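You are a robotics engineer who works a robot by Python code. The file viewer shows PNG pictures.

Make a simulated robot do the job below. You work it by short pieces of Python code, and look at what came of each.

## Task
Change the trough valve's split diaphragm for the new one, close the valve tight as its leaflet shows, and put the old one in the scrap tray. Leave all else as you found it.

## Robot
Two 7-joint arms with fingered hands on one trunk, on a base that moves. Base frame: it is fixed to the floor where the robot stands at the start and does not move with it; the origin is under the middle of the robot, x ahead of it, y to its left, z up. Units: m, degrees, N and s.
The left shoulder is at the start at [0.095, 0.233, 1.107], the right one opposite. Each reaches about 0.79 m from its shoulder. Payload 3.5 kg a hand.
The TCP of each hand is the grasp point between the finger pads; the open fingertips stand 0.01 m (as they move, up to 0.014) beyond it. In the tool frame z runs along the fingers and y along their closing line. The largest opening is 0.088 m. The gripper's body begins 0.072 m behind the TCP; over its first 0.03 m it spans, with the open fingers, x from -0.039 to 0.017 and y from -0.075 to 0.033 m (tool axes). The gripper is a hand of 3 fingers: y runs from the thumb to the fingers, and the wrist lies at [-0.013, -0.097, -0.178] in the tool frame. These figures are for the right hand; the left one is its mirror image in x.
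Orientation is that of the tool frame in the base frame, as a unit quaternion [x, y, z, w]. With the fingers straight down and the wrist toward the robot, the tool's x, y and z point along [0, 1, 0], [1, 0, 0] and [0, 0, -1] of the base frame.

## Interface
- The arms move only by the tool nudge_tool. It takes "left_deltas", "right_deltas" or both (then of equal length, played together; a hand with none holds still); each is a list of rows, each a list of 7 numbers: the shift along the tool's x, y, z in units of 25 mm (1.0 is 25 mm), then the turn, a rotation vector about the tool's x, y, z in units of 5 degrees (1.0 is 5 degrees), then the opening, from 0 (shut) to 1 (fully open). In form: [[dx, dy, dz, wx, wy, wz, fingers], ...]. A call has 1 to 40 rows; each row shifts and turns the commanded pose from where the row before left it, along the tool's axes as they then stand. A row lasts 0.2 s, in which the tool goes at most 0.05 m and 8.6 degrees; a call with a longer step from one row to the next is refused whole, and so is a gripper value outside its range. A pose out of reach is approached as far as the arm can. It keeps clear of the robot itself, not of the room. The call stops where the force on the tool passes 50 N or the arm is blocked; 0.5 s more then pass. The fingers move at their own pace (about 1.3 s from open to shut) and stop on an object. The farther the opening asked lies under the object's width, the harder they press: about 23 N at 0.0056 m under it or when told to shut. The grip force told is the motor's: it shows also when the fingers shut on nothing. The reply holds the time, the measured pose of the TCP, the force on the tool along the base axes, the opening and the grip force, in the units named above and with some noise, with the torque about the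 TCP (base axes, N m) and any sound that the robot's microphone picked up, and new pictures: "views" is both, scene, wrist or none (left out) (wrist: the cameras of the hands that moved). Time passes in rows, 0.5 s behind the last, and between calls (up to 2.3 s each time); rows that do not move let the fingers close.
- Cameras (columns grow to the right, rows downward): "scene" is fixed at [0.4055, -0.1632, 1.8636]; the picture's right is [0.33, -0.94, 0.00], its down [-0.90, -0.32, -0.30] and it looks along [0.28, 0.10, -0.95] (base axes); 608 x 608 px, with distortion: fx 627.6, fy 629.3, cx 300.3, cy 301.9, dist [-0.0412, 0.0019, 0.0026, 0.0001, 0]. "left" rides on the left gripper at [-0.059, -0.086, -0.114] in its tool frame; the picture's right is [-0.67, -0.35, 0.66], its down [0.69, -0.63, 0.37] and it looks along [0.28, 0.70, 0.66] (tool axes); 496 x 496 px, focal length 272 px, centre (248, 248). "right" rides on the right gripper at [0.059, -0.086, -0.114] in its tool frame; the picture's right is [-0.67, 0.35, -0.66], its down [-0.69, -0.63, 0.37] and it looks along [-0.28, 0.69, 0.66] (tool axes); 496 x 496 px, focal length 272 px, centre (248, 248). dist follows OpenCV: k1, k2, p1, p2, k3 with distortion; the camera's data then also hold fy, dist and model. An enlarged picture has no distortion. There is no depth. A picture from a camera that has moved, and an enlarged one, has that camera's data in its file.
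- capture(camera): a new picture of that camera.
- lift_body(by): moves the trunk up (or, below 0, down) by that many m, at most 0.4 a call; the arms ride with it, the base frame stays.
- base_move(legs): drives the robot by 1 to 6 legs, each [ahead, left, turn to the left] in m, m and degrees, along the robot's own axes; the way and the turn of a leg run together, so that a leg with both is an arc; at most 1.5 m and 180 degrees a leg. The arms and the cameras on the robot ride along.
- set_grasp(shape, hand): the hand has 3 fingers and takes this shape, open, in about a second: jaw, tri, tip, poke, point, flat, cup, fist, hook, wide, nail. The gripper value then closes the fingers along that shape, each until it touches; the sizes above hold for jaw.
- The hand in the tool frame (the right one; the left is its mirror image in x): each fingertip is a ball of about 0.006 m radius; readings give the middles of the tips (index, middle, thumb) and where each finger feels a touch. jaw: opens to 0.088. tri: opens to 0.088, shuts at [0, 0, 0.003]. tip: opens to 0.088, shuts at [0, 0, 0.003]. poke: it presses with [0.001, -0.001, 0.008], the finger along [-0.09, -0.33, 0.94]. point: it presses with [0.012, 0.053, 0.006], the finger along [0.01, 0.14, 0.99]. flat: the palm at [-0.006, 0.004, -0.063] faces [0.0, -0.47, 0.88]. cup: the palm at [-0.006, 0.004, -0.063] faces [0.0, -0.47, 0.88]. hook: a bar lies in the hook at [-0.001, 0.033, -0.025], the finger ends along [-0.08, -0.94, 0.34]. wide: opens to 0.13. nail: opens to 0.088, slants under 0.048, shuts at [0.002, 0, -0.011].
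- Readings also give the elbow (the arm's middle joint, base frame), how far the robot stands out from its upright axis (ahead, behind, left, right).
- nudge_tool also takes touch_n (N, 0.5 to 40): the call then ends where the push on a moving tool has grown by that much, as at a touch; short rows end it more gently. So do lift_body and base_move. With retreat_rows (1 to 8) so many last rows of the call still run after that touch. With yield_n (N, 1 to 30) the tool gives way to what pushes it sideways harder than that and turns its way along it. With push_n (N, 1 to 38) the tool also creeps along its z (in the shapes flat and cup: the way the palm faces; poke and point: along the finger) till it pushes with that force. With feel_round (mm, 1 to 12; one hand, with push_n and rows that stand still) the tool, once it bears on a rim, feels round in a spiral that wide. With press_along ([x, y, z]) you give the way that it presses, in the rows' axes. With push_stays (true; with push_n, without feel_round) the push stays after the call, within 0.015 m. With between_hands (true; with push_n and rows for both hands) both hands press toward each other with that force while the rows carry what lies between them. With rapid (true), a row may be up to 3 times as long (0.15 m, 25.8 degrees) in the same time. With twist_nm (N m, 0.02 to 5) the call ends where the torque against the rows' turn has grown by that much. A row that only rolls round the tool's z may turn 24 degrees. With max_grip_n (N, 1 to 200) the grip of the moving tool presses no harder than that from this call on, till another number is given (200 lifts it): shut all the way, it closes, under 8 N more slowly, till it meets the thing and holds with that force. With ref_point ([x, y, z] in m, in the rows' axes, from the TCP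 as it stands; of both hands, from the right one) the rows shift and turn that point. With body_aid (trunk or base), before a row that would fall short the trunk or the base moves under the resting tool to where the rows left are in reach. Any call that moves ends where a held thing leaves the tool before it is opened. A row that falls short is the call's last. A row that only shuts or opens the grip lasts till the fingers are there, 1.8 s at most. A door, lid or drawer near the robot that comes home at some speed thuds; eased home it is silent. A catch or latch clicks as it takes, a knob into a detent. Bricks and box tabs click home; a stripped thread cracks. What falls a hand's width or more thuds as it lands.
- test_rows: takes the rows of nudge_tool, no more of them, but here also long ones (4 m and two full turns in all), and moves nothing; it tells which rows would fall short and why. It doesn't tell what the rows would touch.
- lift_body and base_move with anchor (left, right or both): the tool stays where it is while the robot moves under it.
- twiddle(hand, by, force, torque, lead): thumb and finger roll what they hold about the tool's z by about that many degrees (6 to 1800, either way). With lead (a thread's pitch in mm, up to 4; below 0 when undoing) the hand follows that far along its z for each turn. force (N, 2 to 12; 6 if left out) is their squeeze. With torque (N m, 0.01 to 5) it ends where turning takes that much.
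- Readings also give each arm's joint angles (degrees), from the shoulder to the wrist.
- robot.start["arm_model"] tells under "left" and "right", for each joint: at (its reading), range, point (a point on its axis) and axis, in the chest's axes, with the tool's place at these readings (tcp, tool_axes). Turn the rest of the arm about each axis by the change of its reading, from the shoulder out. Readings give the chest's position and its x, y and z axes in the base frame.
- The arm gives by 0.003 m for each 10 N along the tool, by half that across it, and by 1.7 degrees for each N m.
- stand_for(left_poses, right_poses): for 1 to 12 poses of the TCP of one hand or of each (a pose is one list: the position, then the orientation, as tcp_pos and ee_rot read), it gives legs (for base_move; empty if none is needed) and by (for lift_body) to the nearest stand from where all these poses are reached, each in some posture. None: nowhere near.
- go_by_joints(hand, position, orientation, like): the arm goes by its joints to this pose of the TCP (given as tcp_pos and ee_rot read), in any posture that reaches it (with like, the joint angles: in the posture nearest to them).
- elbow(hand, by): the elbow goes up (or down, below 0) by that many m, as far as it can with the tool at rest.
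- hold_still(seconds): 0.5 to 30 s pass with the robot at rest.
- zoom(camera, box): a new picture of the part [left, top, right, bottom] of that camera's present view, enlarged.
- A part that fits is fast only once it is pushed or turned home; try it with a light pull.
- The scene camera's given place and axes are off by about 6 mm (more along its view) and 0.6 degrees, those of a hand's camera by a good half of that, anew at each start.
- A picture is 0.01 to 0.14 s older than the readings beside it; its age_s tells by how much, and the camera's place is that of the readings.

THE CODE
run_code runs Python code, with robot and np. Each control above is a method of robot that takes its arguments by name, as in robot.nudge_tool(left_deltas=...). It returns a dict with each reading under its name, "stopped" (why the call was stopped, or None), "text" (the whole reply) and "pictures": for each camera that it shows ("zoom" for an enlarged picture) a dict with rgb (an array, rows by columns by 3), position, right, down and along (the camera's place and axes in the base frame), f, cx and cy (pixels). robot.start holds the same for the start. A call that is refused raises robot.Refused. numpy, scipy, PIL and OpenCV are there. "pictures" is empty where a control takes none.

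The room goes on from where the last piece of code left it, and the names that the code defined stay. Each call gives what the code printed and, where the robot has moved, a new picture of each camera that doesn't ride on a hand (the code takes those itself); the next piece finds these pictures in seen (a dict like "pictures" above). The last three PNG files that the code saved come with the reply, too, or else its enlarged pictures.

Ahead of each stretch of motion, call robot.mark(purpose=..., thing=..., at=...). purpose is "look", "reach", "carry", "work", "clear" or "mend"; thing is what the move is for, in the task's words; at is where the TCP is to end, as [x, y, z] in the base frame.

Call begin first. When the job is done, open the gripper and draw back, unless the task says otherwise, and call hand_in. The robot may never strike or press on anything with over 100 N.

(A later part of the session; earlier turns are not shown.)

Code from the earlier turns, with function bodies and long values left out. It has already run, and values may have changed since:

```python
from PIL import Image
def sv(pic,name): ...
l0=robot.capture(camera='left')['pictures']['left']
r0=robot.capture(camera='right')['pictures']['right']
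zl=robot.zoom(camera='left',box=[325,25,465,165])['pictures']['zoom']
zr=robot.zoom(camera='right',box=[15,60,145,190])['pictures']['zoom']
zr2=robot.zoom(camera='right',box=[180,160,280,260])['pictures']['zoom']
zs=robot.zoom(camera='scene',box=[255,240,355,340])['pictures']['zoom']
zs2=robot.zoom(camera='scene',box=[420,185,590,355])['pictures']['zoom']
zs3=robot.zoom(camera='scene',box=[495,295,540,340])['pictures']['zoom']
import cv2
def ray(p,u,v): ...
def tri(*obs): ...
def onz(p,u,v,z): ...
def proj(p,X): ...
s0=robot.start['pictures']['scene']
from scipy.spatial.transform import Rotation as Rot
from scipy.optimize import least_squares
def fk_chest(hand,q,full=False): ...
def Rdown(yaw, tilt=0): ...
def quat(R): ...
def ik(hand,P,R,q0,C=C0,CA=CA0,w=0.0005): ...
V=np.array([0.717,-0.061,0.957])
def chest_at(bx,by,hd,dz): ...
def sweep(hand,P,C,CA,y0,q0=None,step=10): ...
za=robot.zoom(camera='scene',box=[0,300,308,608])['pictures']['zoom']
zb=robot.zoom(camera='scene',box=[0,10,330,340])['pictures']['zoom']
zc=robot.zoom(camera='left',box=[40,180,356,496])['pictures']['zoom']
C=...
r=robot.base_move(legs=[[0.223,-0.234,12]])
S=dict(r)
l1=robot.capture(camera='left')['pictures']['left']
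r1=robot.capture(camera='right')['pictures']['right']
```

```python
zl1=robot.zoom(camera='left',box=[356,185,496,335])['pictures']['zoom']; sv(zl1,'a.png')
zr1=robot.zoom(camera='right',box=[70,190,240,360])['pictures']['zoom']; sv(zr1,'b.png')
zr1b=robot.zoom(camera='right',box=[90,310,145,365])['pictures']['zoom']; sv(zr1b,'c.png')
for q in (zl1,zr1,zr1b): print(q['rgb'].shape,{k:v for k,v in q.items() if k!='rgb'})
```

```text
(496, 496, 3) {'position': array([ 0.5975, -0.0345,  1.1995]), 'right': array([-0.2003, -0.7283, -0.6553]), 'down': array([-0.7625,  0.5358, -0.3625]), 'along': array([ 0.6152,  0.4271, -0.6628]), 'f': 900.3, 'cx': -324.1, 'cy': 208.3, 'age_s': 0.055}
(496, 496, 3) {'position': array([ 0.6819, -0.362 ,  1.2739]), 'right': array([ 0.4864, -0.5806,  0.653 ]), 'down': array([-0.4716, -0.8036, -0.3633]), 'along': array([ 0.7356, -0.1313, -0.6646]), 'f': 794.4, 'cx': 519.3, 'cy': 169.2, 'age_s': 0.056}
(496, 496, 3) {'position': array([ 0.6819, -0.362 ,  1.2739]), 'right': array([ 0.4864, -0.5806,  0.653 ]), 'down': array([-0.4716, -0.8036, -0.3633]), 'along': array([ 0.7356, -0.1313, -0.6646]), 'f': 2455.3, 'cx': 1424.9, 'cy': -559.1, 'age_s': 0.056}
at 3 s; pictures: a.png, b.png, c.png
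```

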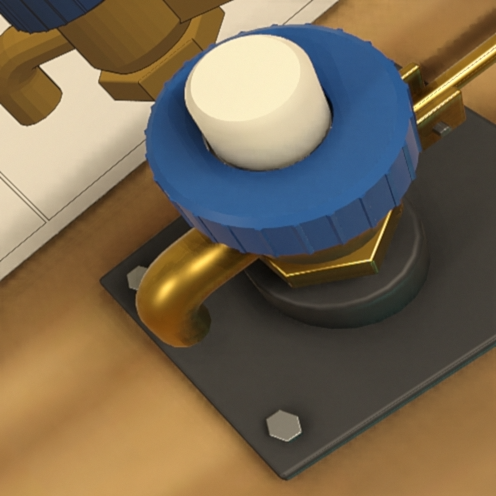

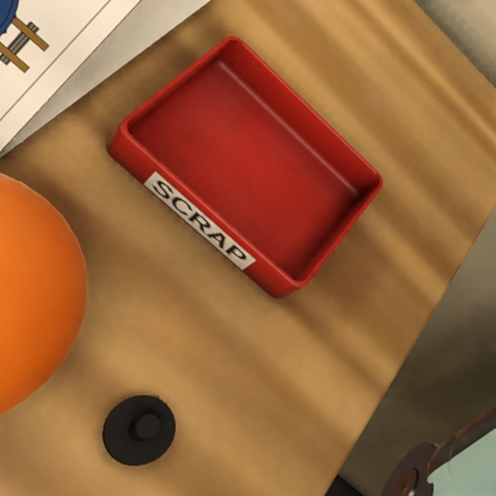

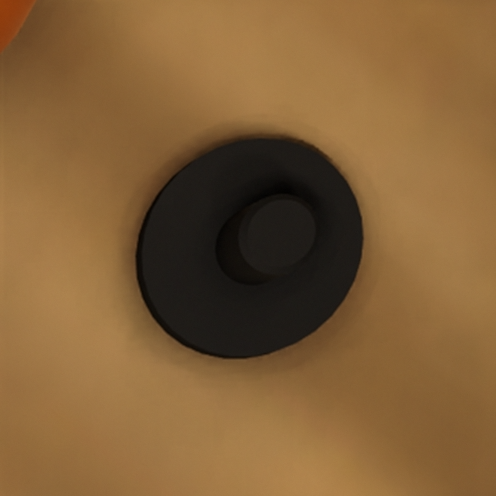

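```python
CAL={'s':np.zeros(6),'l':np.zeros(6),'r':np.zeros(6)}
def corr(p,c):
    q=dict(p);B=np.array([p['right'],p['down'],p['along']]).T
    U,_,Vt=np.linalg.svd(B);B=U@Vt
    q['position']=np.array(p['position'])+B@c[:3]
    B2=B@Rot.from_rotvec(c[3:]).as_matrix()
    q['right'],q['down'],q['along']=B2.T
    return q
OBS={
 'bnl':[('s',zs,112,439),('l',zl,190,436),('r',zr,98,270),('l',zl1,283.5,425)],
 'bnr':[('s',zs,459,492),('l',zl,349,236),('r',zr,323,427)],
 'bfl':[('s',zs,152,215),('l',zl,75,403),('r',zr,201,199)],
 'bfr':[('s',zs,492,266),('r',zr,399,349)],
 'ptop':[('s',zs,309,191),('l',zl,88,80),('r',zr,345,95),('l',zl1,247,77)],
 'cnl':[('s',zs,65,478),('l',zl,201,472),('r',zr,48,271),('l',zl1,284,477)],
 'cnr':[('s',zs,496,543),('l',zl,399,222),('r',zr,329,464)],
 'dtop':[('s',zs3,343,276),('r',zr2,319,430),('r',zr1b,279,234)],
 'ddisc':[('s',zs3,311,300),('r',zr2,304,438),('r',zr1b,252,246)],
 'tfr':[('s',zs2,416,83),('r',zr2,433,168),('r',zr1,381,181)],
 'tnr':[('s',zs2,408,262),('r',zr2,401,286),('r',zr1,298,287)],
 'tfl':[('s',zs2,157,47),('r',zr2,260,15),('r',zr1,232,38)],
 'tnl':[('s',zs2,140,228),('r',zr2,213,127),('r',zr1,122,126)],
 'lbl':[('s',s0,197,243.5),('l',l0,279,206),('l',l1,286,319)],
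 'ltl':[('s',s0,190,74),('l',l0,136,96),('l',l1,114,179)],
 'ltr':[('s',s0,486.5,112),('r',r0,297,82),('r',r1,216,83)],
 'lbr':[('s',s0,440,277),('r',r0,201,196),('r',r1,65,247)],
}
def bundle(OBS,verbose=True):
    names=list(OBS)
    X0=np.array([tri(*[o[1:] for o in OBS[n]])[0] for n in names])
    def f(x):
        c={'s':x[:6],'l':x[6:12],'r':x[12:18]};X=x[18:].reshape(-1,3);res=[]
        for n,Xi in zip(names,X):
            for k,p,u,v in OBS[n]:
                o,d=ray(corr(p,c[k]),u,v);e=Xi-o;L=e@d;e=e-d*L
                sg=np.hypot(L*1.5/p['f'],0.0004 if k=='s' else 0.0006)
                res+=list(e/sg)
        res+=list(c['s']/[.004,.004,.008,.007,.007,.007])+list(c['l']/[.0022,.0022,.004,.004,.004,.004])+list(c['r']/[.0022,.0022,.004,.004,.004,.004])
        return np.array(res)
    s=least_squares(f,np.r_[np.zeros(18),X0.ravel()],loss='soft_l1',x_scale=0.01)
    cov=np.linalg.inv(s.jac.T@s.jac);sd=np.sqrt(np.diag(cov))
    CAL.update(s=s.x[:6],l=s.x[6:12],r=s.x[12:18])
    P=dict(zip(names,s.x[18:].reshape(-1,3)))
    if verbose:
        print('cost',s.cost,CAL)
        for i,n in enumerate(names):
            print(n,P[n],sd[18+3*i:21+3*i],tri(*[(corr(o[1],CAL[o[0]]),)+o[2:] for o in OBS[n]])[1])
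    return P
PT=bundle(OBS)
```

```text
cost 14.572124050802312 {'s': array([-0.0007, -0.0012,  0.0094,  0.007 , -0.0003, -0.0076]), 'l': array([ 0.001 ,  0.0007, -0.0007, -0.0034,  0.0015, -0.0031]), 'r': array([ 0.0005, -0.0003, -0.0043,  0.    , -0.0017,  0.0057])}
bnl [ 0.6803 -0.0176  0.8586] [0.0023 0.0021 0.0033] [0.0002, 0.0003, 0.0002, 0.0004]
bnr [ 0.6984 -0.1117  0.8586] [0.0024 0.0022 0.0034] [0.0001, 0.0001, 0.0001]
bfl [ 0.745  -0.0053  0.8592] [0.0024 0.0021 0.0035] [0.0002, 0.0003, 0.0004]
bfr [ 0.7635 -0.0991  0.8578] [0.0026 0.0021 0.0041] [0.0, 0.0]
ptop [ 0.7214 -0.0587  0.9841] [0.0022 0.0019 0.0031] [0.0006, 0.0005, 0.0009, 0.0003]
cnl [ 0.6669 -0.0089  0.8537] [0.0023 0.0021 0.0033] [0.0003, 0.0005, 0.0004, 0.0004]
cnr [ 0.6895 -0.1254  0.8535] [0.0024 0.0022 0.0034] [0.0007, 0.0002, 0.0007]
dtop [ 0.8142 -0.4053  0.8629] [0.0028 0.0025 0.0039] [0.0003, 0.0001, 0.0003]
ddisc [ 0.8137 -0.4048  0.8529] [0.0028 0.0025 0.0039] [0.0002, 0.0002, 0.0003]
tfr [ 1.0098 -0.3825  0.8759] [0.0036 0.0025 0.0046] [0.0009, 0.0003, 0.001]
tnr [ 0.9151 -0.4002  0.877 ] [0.0033 0.0025 0.0043] [0.001, 0.0004, 0.0008]
tfl [ 0.9865 -0.2588  0.8741] [0.0031 0.0023 0.0042] [0.0009, 0.0008, 0.0009]
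tnl [ 0.8891 -0.277   0.8795] [0.0033 0.0024 0.0041] [0.0021, 0.0012, 0.0016]
lbl [0.7512 0.151  0.8572] [0.0039 0.0032 0.0062] [0.0008, 0.0002, 0.0007]
ltl [0.8982 0.1808 1.1155] [0.0044 0.003  0.0039] [0.0011, 0.0015, 0.0018]
ltr [ 0.9829 -0.2297  1.1133] [0.0048 0.0026 0.0045] [0.001, 0.0028, 0.0026]
lbr [ 0.8351 -0.2604  0.8585] [0.0043 0.0028 0.0071] [0.0008, 0.0008, 0.0002]
at 3 s; pictures: none, as the robot has not moved
```

```python
def overlay(p,k,circs,name=None,scale=1):
    q=corr(p,CAL[k]); im=np.ascontiguousarray(p['rgb'].astype(np.uint8)).copy()
    if scale!=1: im=cv2.resize(im,None,fx=scale,fy=scale,interpolation=cv2.INTER_CUBIC)
    for (x,y,z,r) in circs:
        for a in np.radians(np.arange(0,360,6)):
            u,v=(proj(q,[x+r*np.cos(a),y+r*np.sin(a),z])+0.5)*scale-0.5
            cv2.circle(im,(int(round(u)),int(round(v))),1,(255,0,0),-1)
    if name: Image.fromarray(im).save(name)
    return im
vx,vy=0.7216,-0.0585
cs=[(vx,vy,0.984,0.0115),(vx,vy,0.962,0.0275),(vx,vy,0.962,0.014),(vx,vy,0.944,0.028)]
a=overlay(zl1,'l',cs);b=overlay(zr,'r',cs);c=overlay(zl,'l',cs)
Image.fromarray(np.hstack([a,b,c])).save('a.png')
overlay(zs,'s',cs,'b.png')
```

```text
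at 3 s; pictures: a.png, b.png
```

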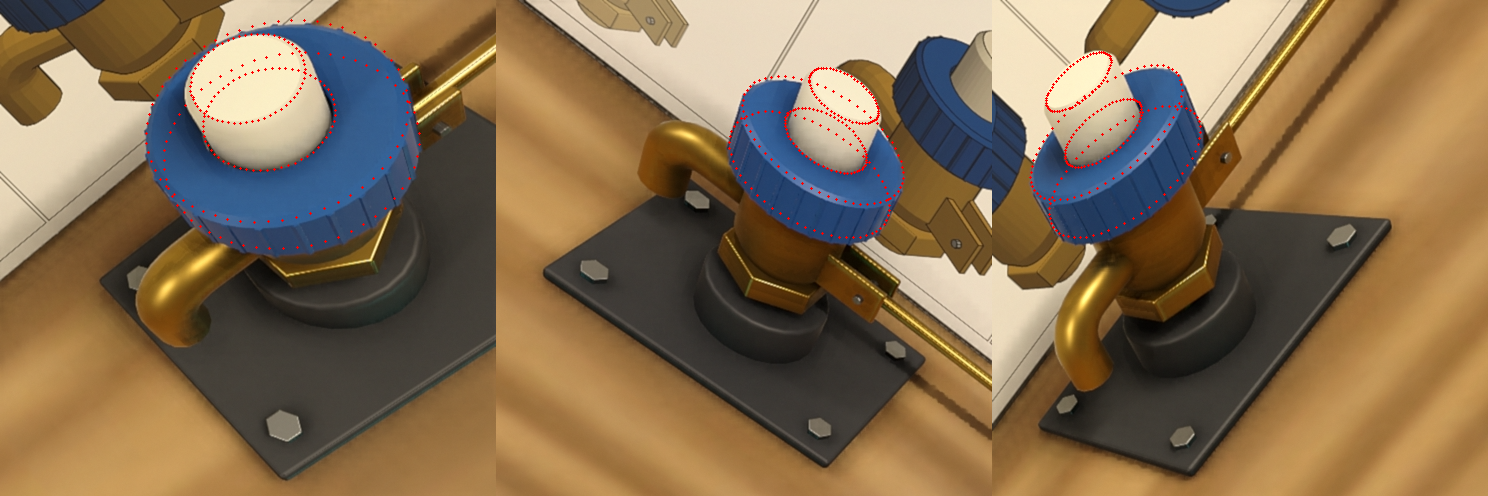

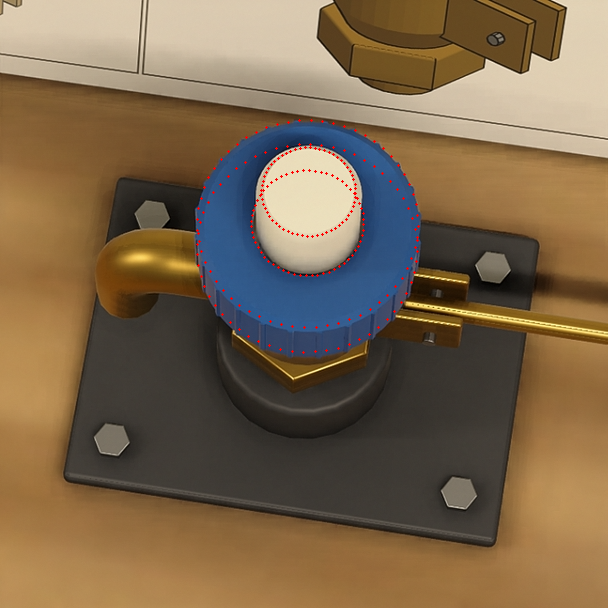

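```python
from scipy.interpolate import PchipInterpolator
from scipy.spatial.transform import Slerp
def upd(r):
    for k,v in r.items():
        if k not in('pictures','text'): S[k]=v
    return r
def pose(h): return np.array(S[h+'_tcp_pos']),Rot.from_quat(S[h+'_ee_rot']).as_matrix()
def yawof(R): return np.degrees(np.arctan2(R[1,1],R[0,1]))
def rows_from(poses,p,R):
    rows=[]
    for (p2,R2,g) in poses:
        d=R.T@(p2-p)/0.025; w=np.degrees(Rot.from_matrix(R.T@R2).as_rotvec())/5
        rows.append([float(x) for x in list(d)+list(w)+[g]]); p,R=p2,R2
    return rows
def plan(h,wps,g0=None,vmax=0.035,wmax=8.0,start=None,ease=True):
    """wps: list of (xyz,yaw,opening); smooth path, fingers down"""
    p,R=pose(h) if start is None else start
    y0=yawof(R); y0+=360*round((wps[0][1]-y0)/360) if abs(wps[0][1]-y0)>270 else 0
    if g0 is None: g0=wps[0][2]
    K=np.array([list(p)+[y0,g0]]+[list(w[0])+[w[1],w[2]] for w in wps],float)
    seg=np.maximum(np.maximum(np.linalg.norm(np.diff(K[:,:3],axis=0),axis=1)/vmax,np.abs(np.diff(K[:,3]))/wmax),0.5)
    T=np.r_[0,np.cumsum(seg)]; f=PchipInterpolator(T,K)
    Rerr=Rot.from_matrix(R@Rdown(y0).T).as_rotvec()
    n=max(1,int(np.ceil(T[-1])))
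    while True:
        u=np.arange(1,n+1)/n
        if ease and n>3: u=0.6*u+0.4*(3*u**2-2*u**3)
        Q=f(u*T[-1])
        poses=[(q[:3],Rot.from_rotvec(Rerr*(1-ui)).as_matrix()@Rdown(q[3]),float(np.clip(q[4],0,1))) for q,ui in zip(Q,u)]
        rows=rows_from(poses,p,R); A=np.array(rows)
        if np.linalg.norm(A[:,:3],axis=1).max()*0.025<=min(0.049,vmax*1.3) and np.linalg.norm(A[:,3:6],axis=1).max()*5<=8.5: return rows
        n+=1
def show(r,h):
    p,R=pose(h)
    print('t',S['time_s'],'stopped:',r.get('stopped'),'| pos',p,'yaw %.1f'%yawof(R),'tilt',(np.degrees(R[:2,2])).round(2),'F',S[h+'_contact_force'],'M',S[h+'_moment'],'gap',S[h+'_finger_gap'],'grip',S[h+'_gripper_force'])
    print('   tips',S[h+'_fingertips'],'q',S[h+'_joint angles'],'elbow',S[h+'_elbow'])
    known=('time_s','left_','right_','trunk travel','robot x','stands out','chest ')
    for ln in r['text'].splitlines():
        if not ln.startswith(known) or ('touch' in ln or 'mean' in ln): print('   >',ln)
def nudge(h,rows,**kw):
    r=upd(robot.nudge_tool(**{h+'_deltas':rows},**kw)); show(r,h); return r
rows=plan('left',[([0.705,-0.035,1.05],-70,1),([vx,vy,1.005],-125,0.9)])
print(len(rows))
more=[[0,0,1,0,0,0,0.9]]*2+[[0,0,0,0,0,-3,0.9]]*11
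t=robot.test_rows(left_deltas=rows+more); print(t['text'])
```

```text
20
every row is in reach
left fingertips at the last pose, as now bent (base frame): [[0.76, -0.029, 0.956], [0.752, -0.018, 0.955], [0.682, -0.089, 0.957]]
at 3 s; pictures: scene
```

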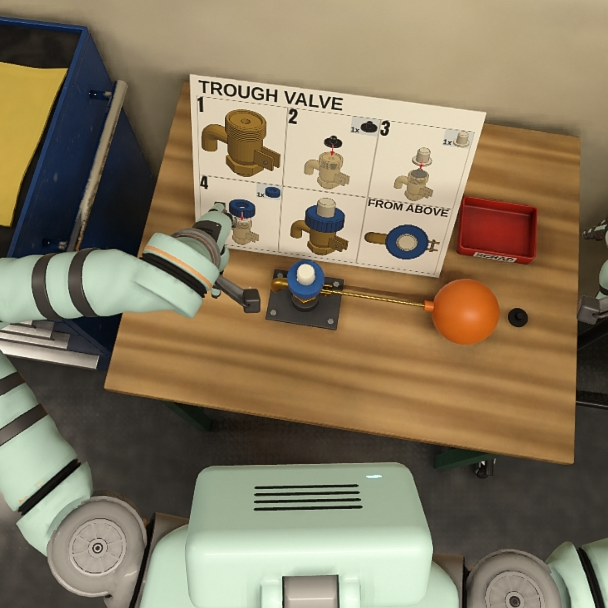

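```python
robot.mark(purpose='reach',thing='blue ring nut of the trough valve',at=[vx,vy,0.955])
r=nudge('left',rows,views='wrist')
l2=r['pictures']['left']; 
cs=[(vx,vy,0.984,0.0115),(vx,vy,0.962,0.0275),(vx,vy,0.962,0.014),(vx,vy,0.943,0.028)]
overlay(l2,'l',cs,'a.png',2)
print(proj(corr(l2,CAL['l']),[vx,vy,0.96]))
```

```text
t 7.8 stopped: None | pos [ 0.7194 -0.0574  1.0077] yaw -124.9 tilt [ 0.04 -0.25] F [-0.2, 0.7, -0.3] M [0.0, -0.01, -0.04] gap 0.0777 grip 0.1
   tips [[-0.0048, 0.0449, 0.0025], [0.0091, 0.0462, 0.0028], [-0.0001, -0.0466, 0.0017]] q [88.7, 35.6, -42.2, 76.4, 163.3, -133.5, -20.7] elbow [0.5649, 0.168, 1.0762]
   > left joints allow a turn about the tool's z of: [0.0, -210.0]
[296.6132 315.7361]
at 8 s; pictures: scene, a.png
```

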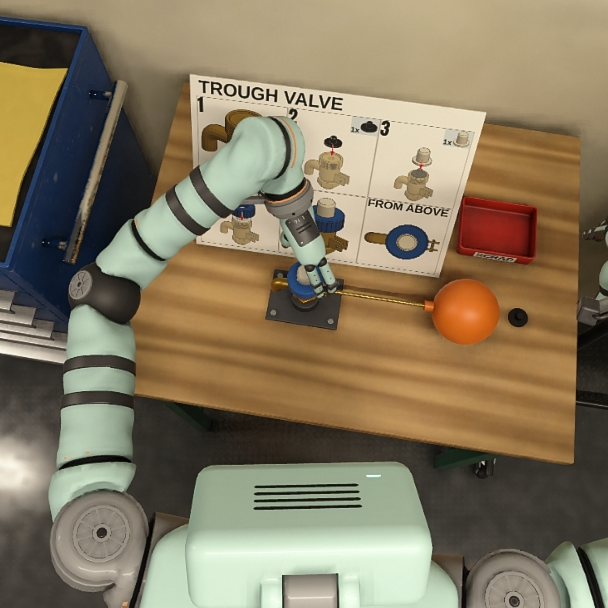

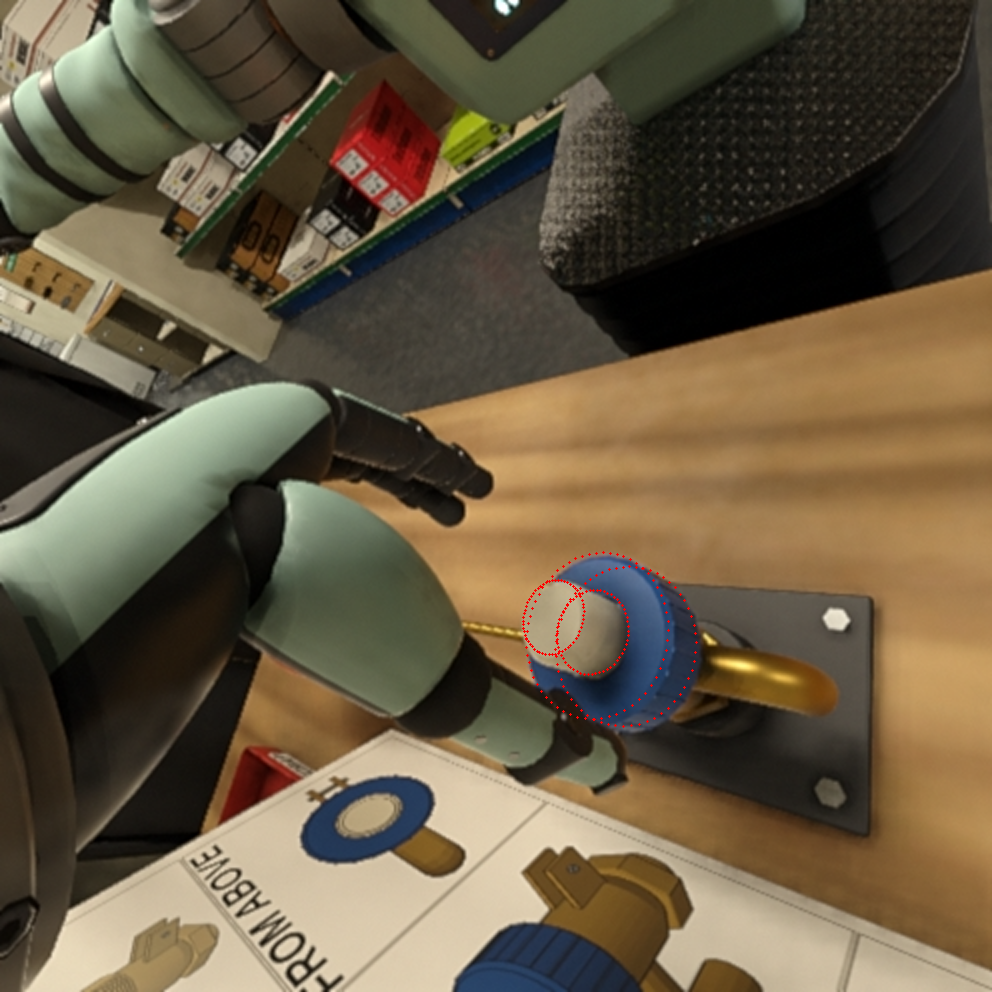

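```python
zl2=robot.zoom(camera='left',box=[250,250,450,450])['pictures']['zoom']
overlay(zl2,'l',cs,'a.png',2)
sv(zl2,'b.png')
q=corr(zl2,CAL['l'])
for n in('bnl','bfl','cnl','ptop'): print(n,proj(q,PT[n]))
```

```text
bnl [413.721  144.3344]
bfl [404.4363 356.0691]
cnl [456.358  116.9806]
ptop [ 63.2414 142.1783]
at 8 s; pictures: a.png, b.png
```

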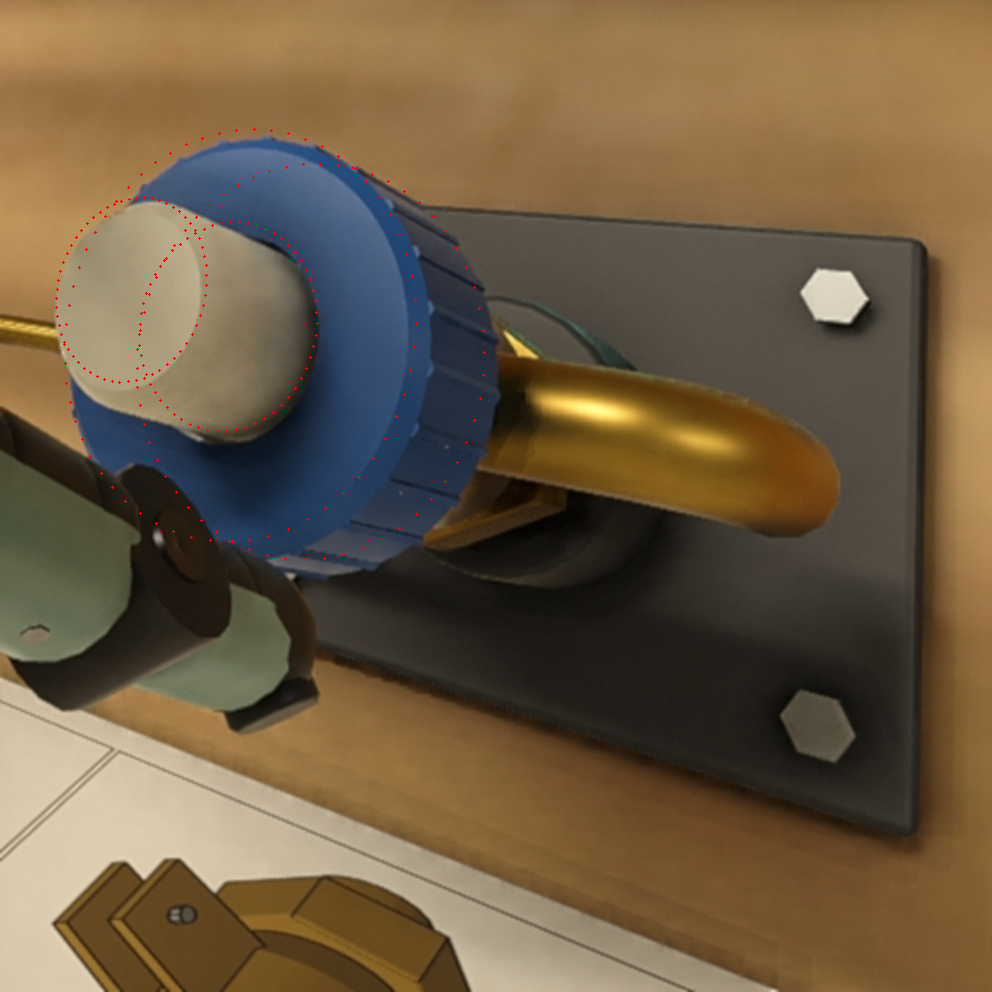

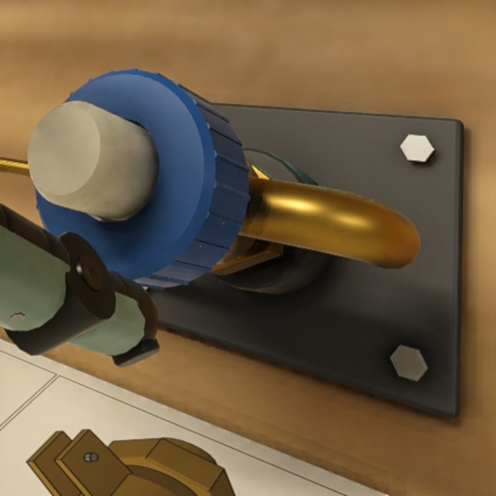

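```python
OBS['bnl'].append(('l',zl2,417,148)); OBS['bfl'].append(('l',zl2,408.5,362.5)); OBS['cnl'].append(('l',zl2,460,121)); OBS['ptop'].append(('l',zl2,65,148))
PT=bundle(OBS)
print(np.mean([PT[n] for n in('bnl','bnr','bfl','bfr')],0))
```

```text
cost 14.68175832431848 {'s': array([-0.0007, -0.0016,  0.0099,  0.0074, -0.0005, -0.0073]), 'l': array([ 0.0009,  0.0004,  0.0003, -0.0036,  0.001 , -0.0031]), 'r': array([ 0.0005, -0.0006, -0.0037,  0.0006, -0.0019,  0.0059])}
bnl [ 0.681  -0.0171  0.8585] [0.0006 0.0005 0.003 ] [0.0002, 0.0002, 0.0003, 0.0004, 0.0001]
bnr [ 0.6991 -0.1113  0.8583] [0.001  0.0008 0.0031] [0.0001, 0.0001, 0.0001]
bfl [ 0.7458 -0.0049  0.8588] [0.0008 0.0006 0.0032] [0.0002, 0.0004, 0.0003, 0.0001]
bfr [ 0.7642 -0.0987  0.8576] [0.0014 0.0009 0.0039] [0.0, 0.0]
ptop [ 0.7222 -0.0583  0.9838] [0.0006 0.0006 0.0025] [0.0004, 0.0006, 0.0009, 0.0002, 0.0003]
cnl [ 0.6677 -0.0085  0.8535] [0.0006 0.0005 0.003 ] [0.0002, 0.0006, 0.0004, 0.0004, 0.0001]
cnr [ 0.6903 -0.1249  0.8532] [0.001  0.0009 0.0032] [0.0007, 0.0001, 0.0006]
dtop [ 0.8147 -0.4048  0.8628] [0.002  0.0015 0.0038] [0.0003, 0.0001, 0.0003]
ddisc [ 0.8142 -0.4044  0.8528] [0.0019 0.0015 0.0038] [0.0002, 0.0001, 0.0003]
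tfr [ 1.0102 -0.3821  0.8759] [0.0031 0.0018 0.0045] [0.001, 0.0003, 0.001]
tnr [ 0.9156 -0.3997  0.877 ] [0.0026 0.0017 0.0042] [0.0011, 0.0004, 0.0008]
tfl [ 0.987  -0.2584  0.8741] [0.0025 0.0015 0.004 ] [0.0009, 0.0008, 0.0009]
tnl [ 0.8896 -0.2766  0.8794] [0.0027 0.0015 0.004 ] [0.002, 0.0012, 0.0016]
lbl [0.752  0.1514 0.857 ] [0.0033 0.0026 0.006 ] [0.0008, 0.0002, 0.0007]
ltl [0.899  0.1812 1.1152] [0.0039 0.0027 0.0036] [0.0012, 0.0016, 0.0019]
ltr [ 0.9834 -0.2294  1.1132] [0.0045 0.0022 0.0044] [0.001, 0.0028, 0.0026]
lbr [ 0.8356 -0.26    0.8585] [0.0038 0.0021 0.007 ] [0.0008, 0.0008, 0.0002]
[ 0.7226 -0.058   0.8583]
at 8 s; pictures: none, as the robot has not moved
```

```python
vx,vy=0.7224,-0.0582
rows=plan('left',[([vx,vy,0.985],-124,0.85),([vx,vy,0.955],-124,0.8)],vmax=0.015)
rows+=[[0,0,0,0,0,0,0.5]]+[[0,0,0,0,0,0,0.5]]*2
r=nudge('left',rows,views='wrist')
l3=r['pictures']['left']; 
cs=[(vx,vy,0.984,0.0115),(vx,vy,0.962,0.0275),(vx,vy,0.962,0.014),(vx,vy,0.943,0.028)]
overlay(l3,'l',cs,'a.png',2)
print(r['text'])
```

```text
t 10.6 stopped: None | pos [ 0.7218 -0.0573  0.9553] yaw -124.1 tilt [ 0.22 -0.07] F [-0.1, 0.9, 0.3] M [0.0, -0.01, -0.04] gap 0.046 grip 8.4
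   tips [[-0.0051, 0.0291, 0.0036], [0.0083, 0.0305, 0.0026], [-0.0004, -0.0306, 0.0033]] q [81.1, 32.8, -39.6, 78.5, 154.4, -131.9, -23.4] elbow [0.5564, 0.1679, 1.0336]
   > left_mean force: [0.43, 0.92, 0.37]
   > left_touch: [[-0.0048, 0.027, 0.0039], [0.0094, 0.0265, 0.0027], [-0.0002, -0.0273, 0.0029]]
   > right_mean force: [-0.13, -0.27, 0.18]
   > left joints allow a turn about the tool's z of: [10.0, -220.0]
time_s: 10.6
left_tcp_pos: [0.7218, -0.0573, 0.9553]
left_ee_rot: [0.956, -0.293, 0.002, 0.0]
left_contact_force: [-0.1, 0.9, 0.3]
left_mean force: [0.43, 0.92, 0.37]
left_moment: [0.0, -0.01, -0.04]
left_finger_gap: 0.046
left_gripper_force: 8.4
left_shape: jaw
left_fingertips: [[-0.0051, 0.0291, 0.0036], [0.0083, 0.0305, 0.0026], [-0.0004, -0.0306, 0.0033]]
left_touch: [[-0.0048, 0.027, 0.0039], [0.0094, 0.0265, 0.0027], [-0.0002, -0.0273, 0.0029]]
left_joint angles: [81.1, 32.8, -39.6, 78.5, 154.4, -131.9, -23.4]
left_elbow: [0.5564, 0.1679, 1.0336]
right_tcp_pos: [0.777, -0.4024, 1.1608]
right_ee_rot: [0.627, 0.779, -0.002, -0.002]
right_contact_force: [-0.6, -0.1, 1.1]
right_mean force: [-0.13, -0.27, 0.18]
right_moment: [0.01, -0.01, -0.04]
right_finger_gap: 0.0875
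right_gripper_force: 0.2
right_shape: jaw
right_fingertips: [[0.005, 0.0491, 0.002], [-0.0095, 0.0496, 0.0033], [-0.0002, -0.0497, 0.0012]]
right_joint angles: [98.1, 93.1, -43.8, 112.8, -124.1, 112.3, -170.3]
right_elbow: [0.5544, -0.6541, 1.2004]
left joints allow a turn about the tool's z of: [10.0, -220.0]
trunk travel left (down, up): [-0.175, 0.28]
robot x, y, heading: [0.2492, -0.2128, 12.3]
stands out: [0.628, 0.25, 0.379, 0.565]
chest position: [0.2851, -0.2036, 1.0948]
chest axes: [[0.9558, 0.207, -0.2088], [-0.2115, 0.9774, 0.0008], [0.2043, 0.0434, 0.978]]
at 11 s; pictures: scene, a.png
```

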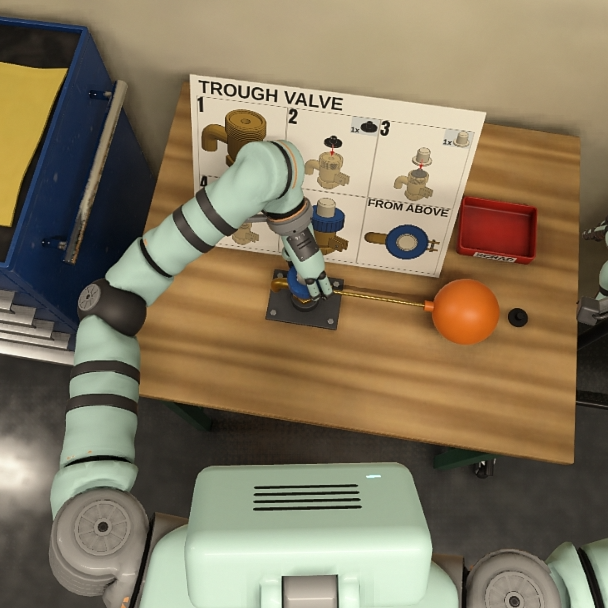

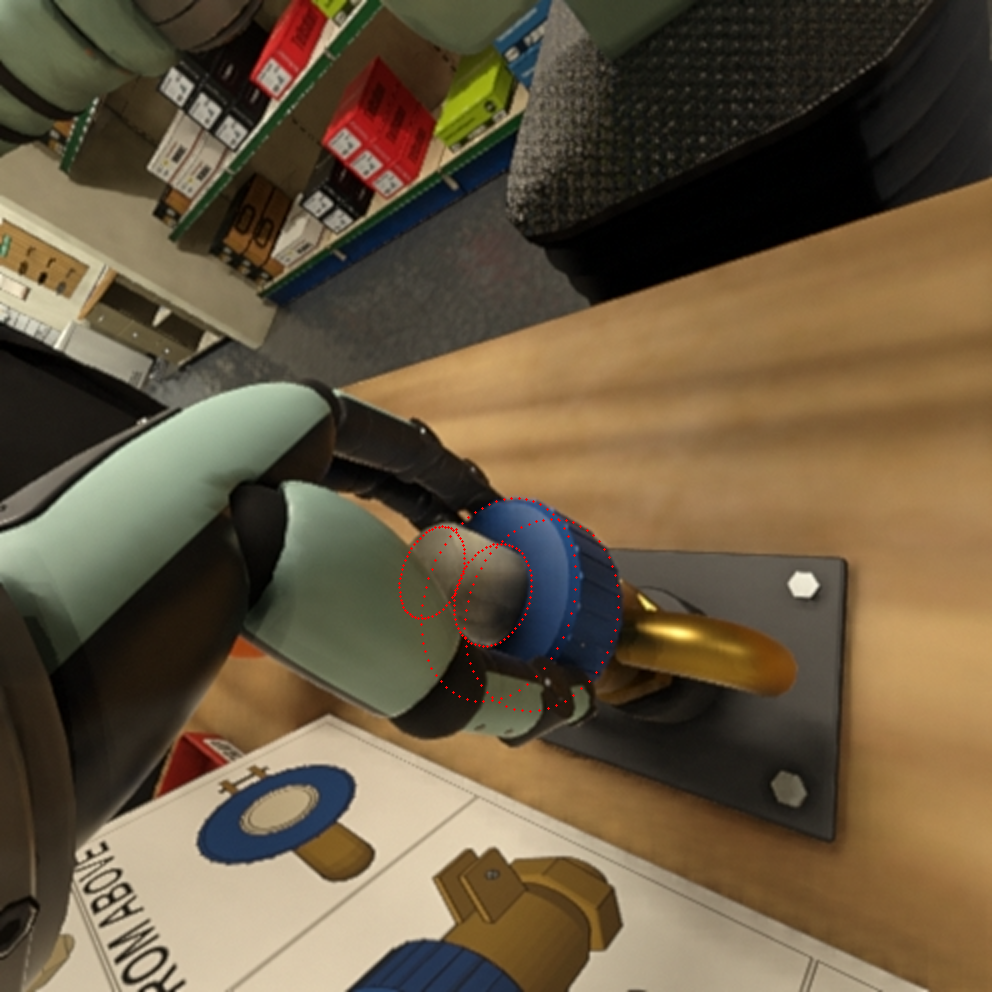

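```python
zA=robot.zoom(camera='left',box=[220,235,340,355])['pictures']['zoom']
robot.mark(purpose='work',thing='blue ring nut of the trough valve',at=[vx,vy,0.955])
rows=[[0.001/0.025,0,0,0,0,0,0.0],[0,0,0,0,0,0,0.0]]+[[0,0,0,0,0,-0.4,0]]*4
r=nudge('left',rows,twist_nm=2.0)
zB=robot.zoom(camera='left',box=[220,235,340,355])['pictures']['zoom']
Image.fromarray(np.hstack([zA['rgb'],zB['rgb']]).astype(np.uint8)).save('a.png')
```

```text
t 12.1 stopped: None | pos [ 0.722  -0.0574  0.9552] yaw -117.1 tilt [-0.28  0.3 ] F [-6.5, 1.6, 0.1] M [-0.05, 0.01, -0.36] gap 0.0433 grip 23.2
   tips [[-0.0065, 0.0287, 0.0026], [0.0099, 0.0295, 0.0029], [0.0026, -0.0311, 0.0019]] q [79.6, 33.6, -38.4, 80.7, 149.6, -127.1, -19.9] elbow [0.554, 0.1737, 1.0288]
   > left_touch: [[-0.0062, 0.0259, 0.0024], [0.008, 0.026, 0.0028], [0.0018, -0.0272, 0.0026]]
   > left joints allow a turn about the tool's z of: [20.0, -210.0]
at 12 s; pictures: scene, a.png
```

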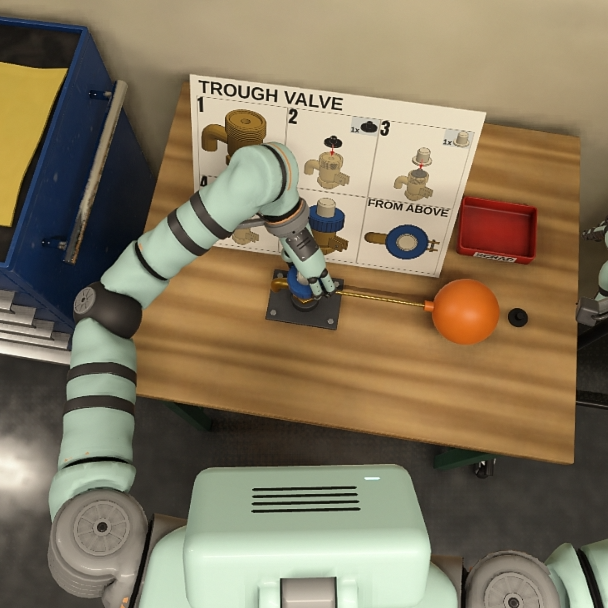

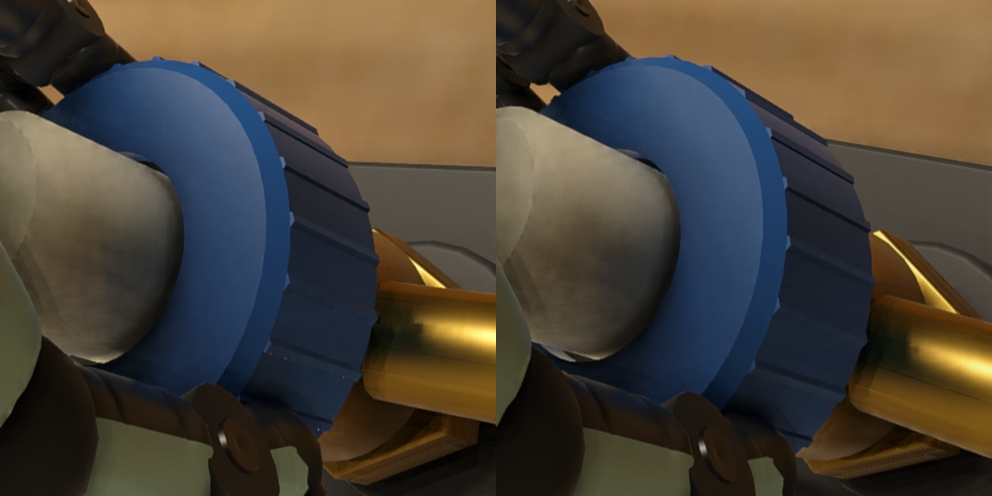

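```python
rows=[[0,0,0,0,0,-0.6,0]]*5
r=nudge('left',rows,twist_nm=2.0)
zC=robot.zoom(camera='left',box=[220,235,340,355])['pictures']['zoom']
Image.fromarray(np.hstack([zB['rgb'],zC['rgb']]).astype(np.uint8)).save('a.png')
```

```text
t 13.4 stopped: None | pos [ 0.723  -0.0579  0.9557] yaw -101.2 tilt [0.14 0.22] F [-1.5, -1.8, 0.6] M [-0.03, 0.0, -0.15] gap 0.0418 grip 22.5
   tips [[-0.0052, 0.0296, 0.0029], [0.0099, 0.0295, 0.0029], [-0.0026, -0.0299, 0.0022]] q [75.0, 35.2, -33.8, 88.3, 137.7, -117.9, -10.1] elbow [0.5413, 0.1878, 1.0137]
   > left_touch: [[-0.0052, 0.0263, 0.0031], [0.0084, 0.0276, 0.0045], [-0.0029, -0.027, 0.002]]
   > left joints allow a turn about the tool's z of: [30.0, -190.0]
at 13 s; pictures: scene, a.png
```

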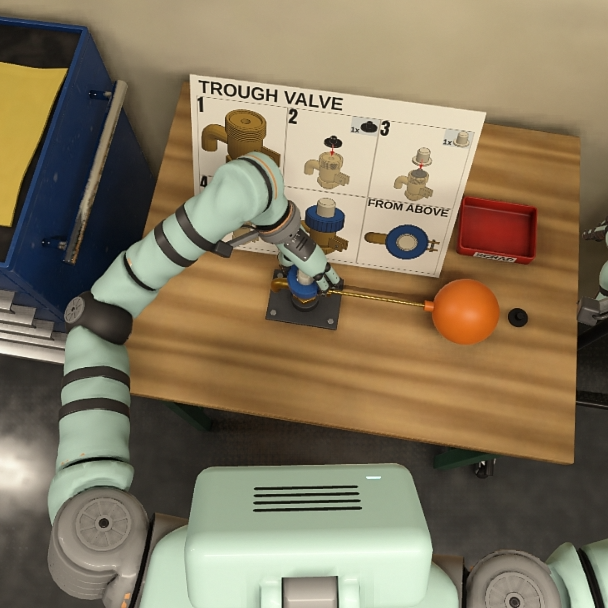

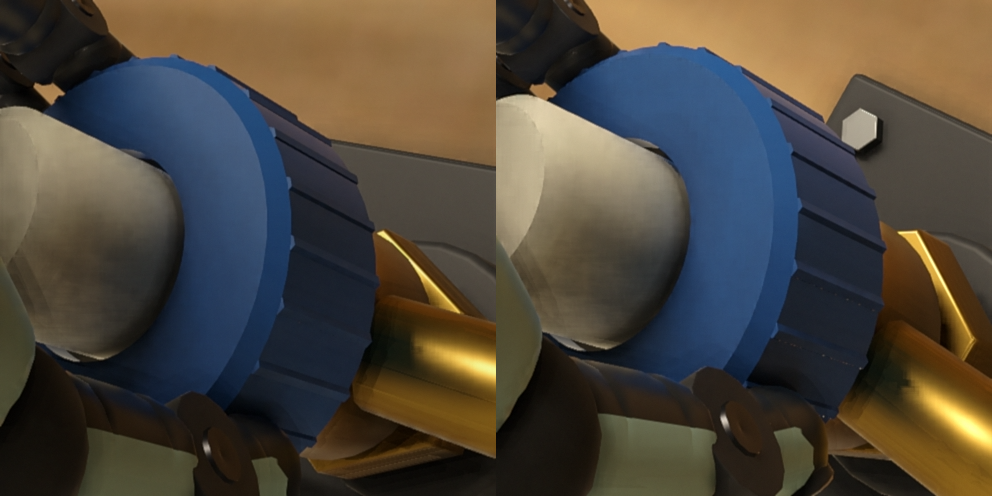

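```python
def turn_rows(deg,g,pitch=0.0,step=14):
    # deg>0: anticlockwise from above (undo)
    n=int(np.ceil(abs(deg)/step)); w=np.ones(n)
    if n>3: 
        w=np.r_[0.5,np.ones(n-1),0.5]
    w=w/w.sum()*deg
    return [[0,0,float(-pitch*a/360/0.025),0,0,float(-a/5),g] for a in w]
rows=turn_rows(141,0,0.002)
print(robot.test_rows(left_deltas=rows)['text'])
r=nudge('left',rows+[[0,0,0,0,0,0,0]]*2,twist_nm=1.0)
zD=robot.zoom(camera='left',box=[220,235,340,355])['pictures']['zoom']
Image.fromarray(np.hstack([zC['rgb'],zD['rgb']]).astype(np.uint8)).save('a.png')
```

```text
every row is in reach
left fingertips at the last pose, as now bent (base frame): [[0.75, -0.043, 0.953], [0.74, -0.031, 0.953], [0.702, -0.08, 0.954]]
t 16.4 stopped: None | pos [ 0.7238 -0.0589  0.957 ] yaw 40.3 tilt [0.09 0.46] F [1.3, -4.3, -0.9] M [-0.07, 0.0, -0.02] gap 0.0415 grip 22.8
   tips [[-0.0055, 0.0287, 0.0027], [0.01, 0.0285, 0.0026], [0.0015, -0.0305, 0.0024]] q [106.1, 41.2, -77.6, 112.1, 113.9, -131.0, 166.2] elbow [0.5608, 0.1637, 1.1601]
   > left_mean force: [0.56, -4.95, -0.46]
   > left_touch: [[-0.0065, 0.0263, 0.003], [0.0064, 0.0256, 0.0037], [-0.0002, -0.0279, 0.0024]]
   > right_mean force: [-0.12, -0.05, 0.16]
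   > left joints allow a turn about the tool's z of: [170.0, -50.0]
at 16 s; pictures: scene, a.png
```

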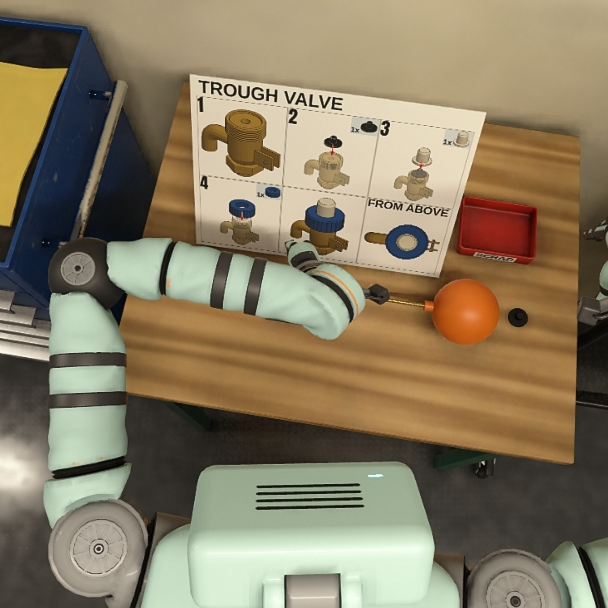

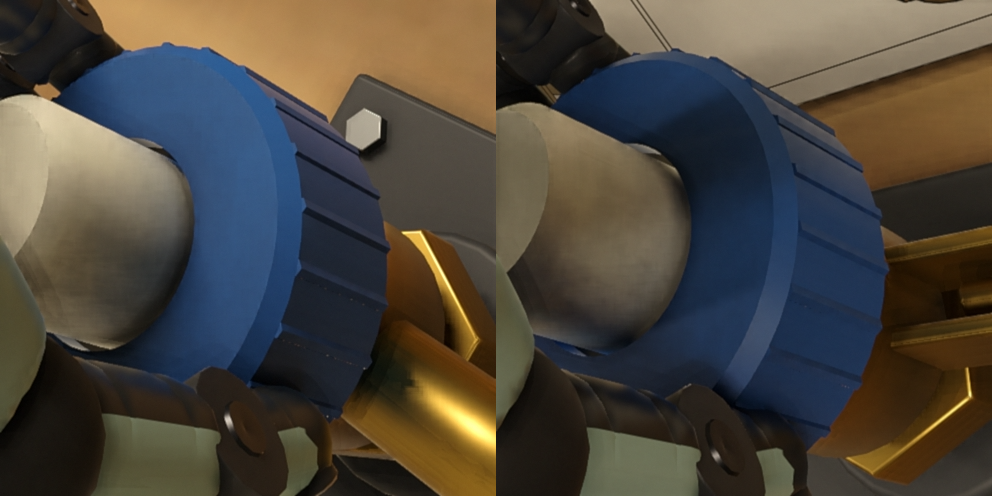

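```python
total=164
def regrip(dyaw,z,gopen=0.7,gshut=0.0,xy=None,h='left'):
    # open, swing by dyaw, recentre, shut
    p,R=pose(h); xy=(vx,vy) if xy is None else xy
    rows=[[0,0,0,0,0,0,gopen]]
    tr=turn_rows(dyaw,gopen,0,step=21); D=np.array([xy[0],xy[1],z])-p
    Rc=R.copy()
    for t in tr:
        d=Rc.T@D/len(tr)/0.025
        rows.append([float(d[0]),float(d[1]),float(d[2]),0,0,t[5],gopen]); Rc=Rc@Rot.from_euler('z',t[5]*5,degrees=True).as_matrix()
    rows.append([0,0,0,0,0,0,gshut])
    return rows
vx,vy=0.7228,-0.0585
rows=regrip(-165,0.956,gshut=0.45)+turn_rows(165,0.45,0.005,step=16)+[[0,0,0,0,0,0,0.45]]*2
print(robot.test_rows(left_deltas=rows)['text'])
try:
    r=nudge('left',rows)
except robot.Refused as e: print('refused',e)
zE=robot.zoom(camera='left',box=[220,235,340,355])['pictures']['zoom']
Image.fromarray(np.hstack([zD['rgb'],zE['rgb']]).astype(np.uint8)).save('a.png')
```

```text
every row is in reach
left fingertips at the last pose, as now bent (base frame): [[0.749, -0.044, 0.955], [0.739, -0.033, 0.955], [0.698, -0.077, 0.955]]
t 24.1 stopped: None | pos [ 0.7223 -0.0575  0.9571] yaw 40.2 tilt [0.25 0.26] F [2.3, -7.6, -2.7] M [-0.05, 0.03, -0.05] gap 0.0438 grip 17.8
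   tips [[-0.0063, 0.0298, 0.003], [0.0094, 0.0298, 0.0032], [-0.0007, -0.0299, 0.0028]] q [106.9, 41.7, -78.4, 112.7, 113.3, -129.4, 165.8] elbow [0.5615, 0.1641, 1.1652]
   > left_mean force: [1.58, -7.55, -3.15]
   > left_touch: [[-0.0051, 0.0271, 0.0031], [0.0082, 0.0259, 0.0027], [-0.0009, -0.027, 0.003]]
   > right_mean force: [0.29, 0.17, 0.18]
   > left joints allow a turn about the tool's z of: [170.0, -50.0]
at 24 s; pictures: scene, a.png
```

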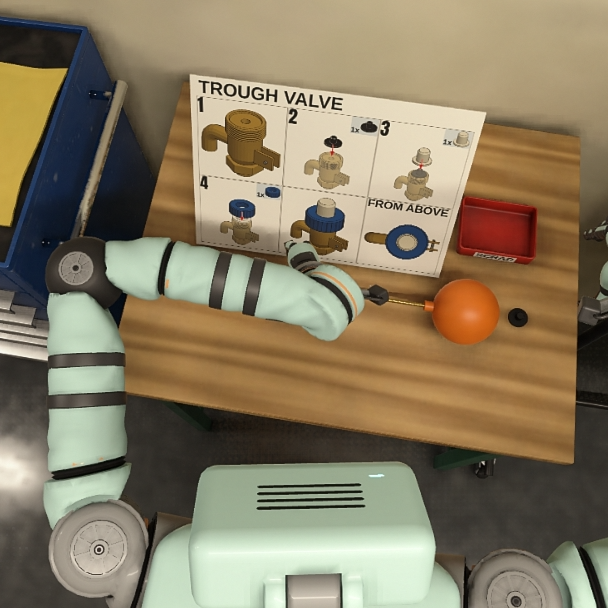

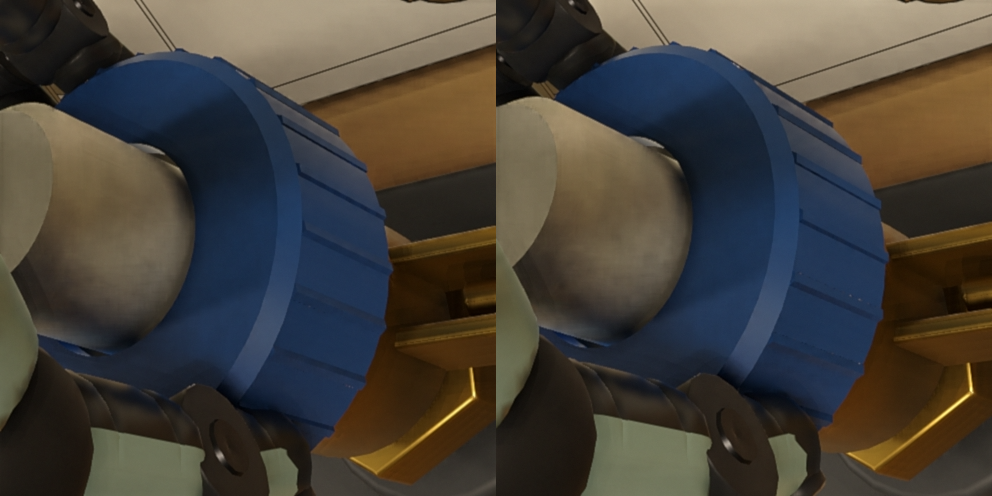

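```python
total=329
def cmdpos(h):
    p,R=pose(h); F=np.array(S.get(h+'_mean force') or S[h+'_contact_force'])
    return p-F*np.array([0.00015,0.00015,0.0003])
def regrip(dyaw,z,gopen=0.7,gshut=0.0,xy=None,h='left'):
    p,R=pose(h); p=cmdpos(h); xy=(vx,vy) if xy is None else xy
    rows=[[0,0,0,0,0,0,gopen]]
    tr=turn_rows(dyaw,gopen,0,step=21); D=np.array([xy[0],xy[1],z])-p
    Rc=R.copy()
    for t in tr:
        d=Rc.T@D/len(tr)/0.025
        rows.append([float(d[0]),float(d[1]),float(d[2]),0,0,t[5],gopen]); Rc=Rc@Rot.from_euler('z',t[5]*5,degrees=True).as_matrix()
    rows.append([0,0,0,0,0,0,gshut])
    return rows
vx,vy=0.7230,-0.0588
pics=[zE]
for k in range(2):
    z=0.955+total/360*0.0015
    rows=regrip(-165,z,gshut=0.45)+turn_rows(165,0.45,0.005,step=16)+[[0,0,0,0,0,0,0.45]]*2
    r=nudge('left',rows); total+=165
    pics.append(robot.zoom(camera='left',box=[220,235,340,355])['pictures']['zoom'])
    if r['stopped'] or S['left_mean force'][2]>-1.5: break
print(total)
Image.fromarray(np.hstack([p['rgb'] for p in pics]).astype(np.uint8)).save('a.png')
```

```text
t 31.6 stopped: None | pos [ 0.7235 -0.0578  0.9568] yaw 40.3 tilt [0.2  0.16] F [-1.4, 6.7, -1.4] M [0.02, -0.05, -0.04] gap 0.0437 grip 17.5
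   tips [[-0.0053, 0.0297, 0.0035], [0.0101, 0.0276, 0.0039], [0.0011, -0.0304, 0.0031]] q [107.0, 41.3, -78.7, 112.1, 113.3, -129.1, 165.5] elbow [0.5603, 0.1667, 1.1667]
   > left_mean force: [-0.92, 6.91, -1.6]
   > left_touch: [[-0.0045, 0.0275, 0.0032], [0.0093, 0.025, 0.004], [0.0012, -0.027, 0.0034]]
   > right_mean force: [-0.29, 0.09, 0.32]
   > left joints allow a turn about the tool's z of: [170.0, -50.0]
t 39.1 stopped: None | pos [ 0.7243 -0.0599  0.959 ] yaw 40.1 tilt [0.14 0.57] F [2.1, 1.5, -2.4] M [-0.03, -0.02, 0.01] gap 0.0437 grip 16.9
   tips [[-0.0053, 0.0297, 0.0035], [0.0103, 0.0299, 0.0032], [0.0005, -0.0306, 0.0032]] q [107.2, 41.0, -78.8, 112.0, 113.6, -129.6, 165.7] elbow [0.56, 0.1606, 1.1671]
   > left_mean force: [1.48, 0.84, -2.72]
   > left_touch: [[-0.0044, 0.0271, 0.0029], [0.009, 0.0262, 0.0027], [0.0003, -0.0262, 0.0028]]
   > right_mean force: [0.04, -0.18, -0.09]
   > left joints allow a turn about the tool's z of: [170.0, -50.0]
659
at 39 s; pictures: scene, a.png
```

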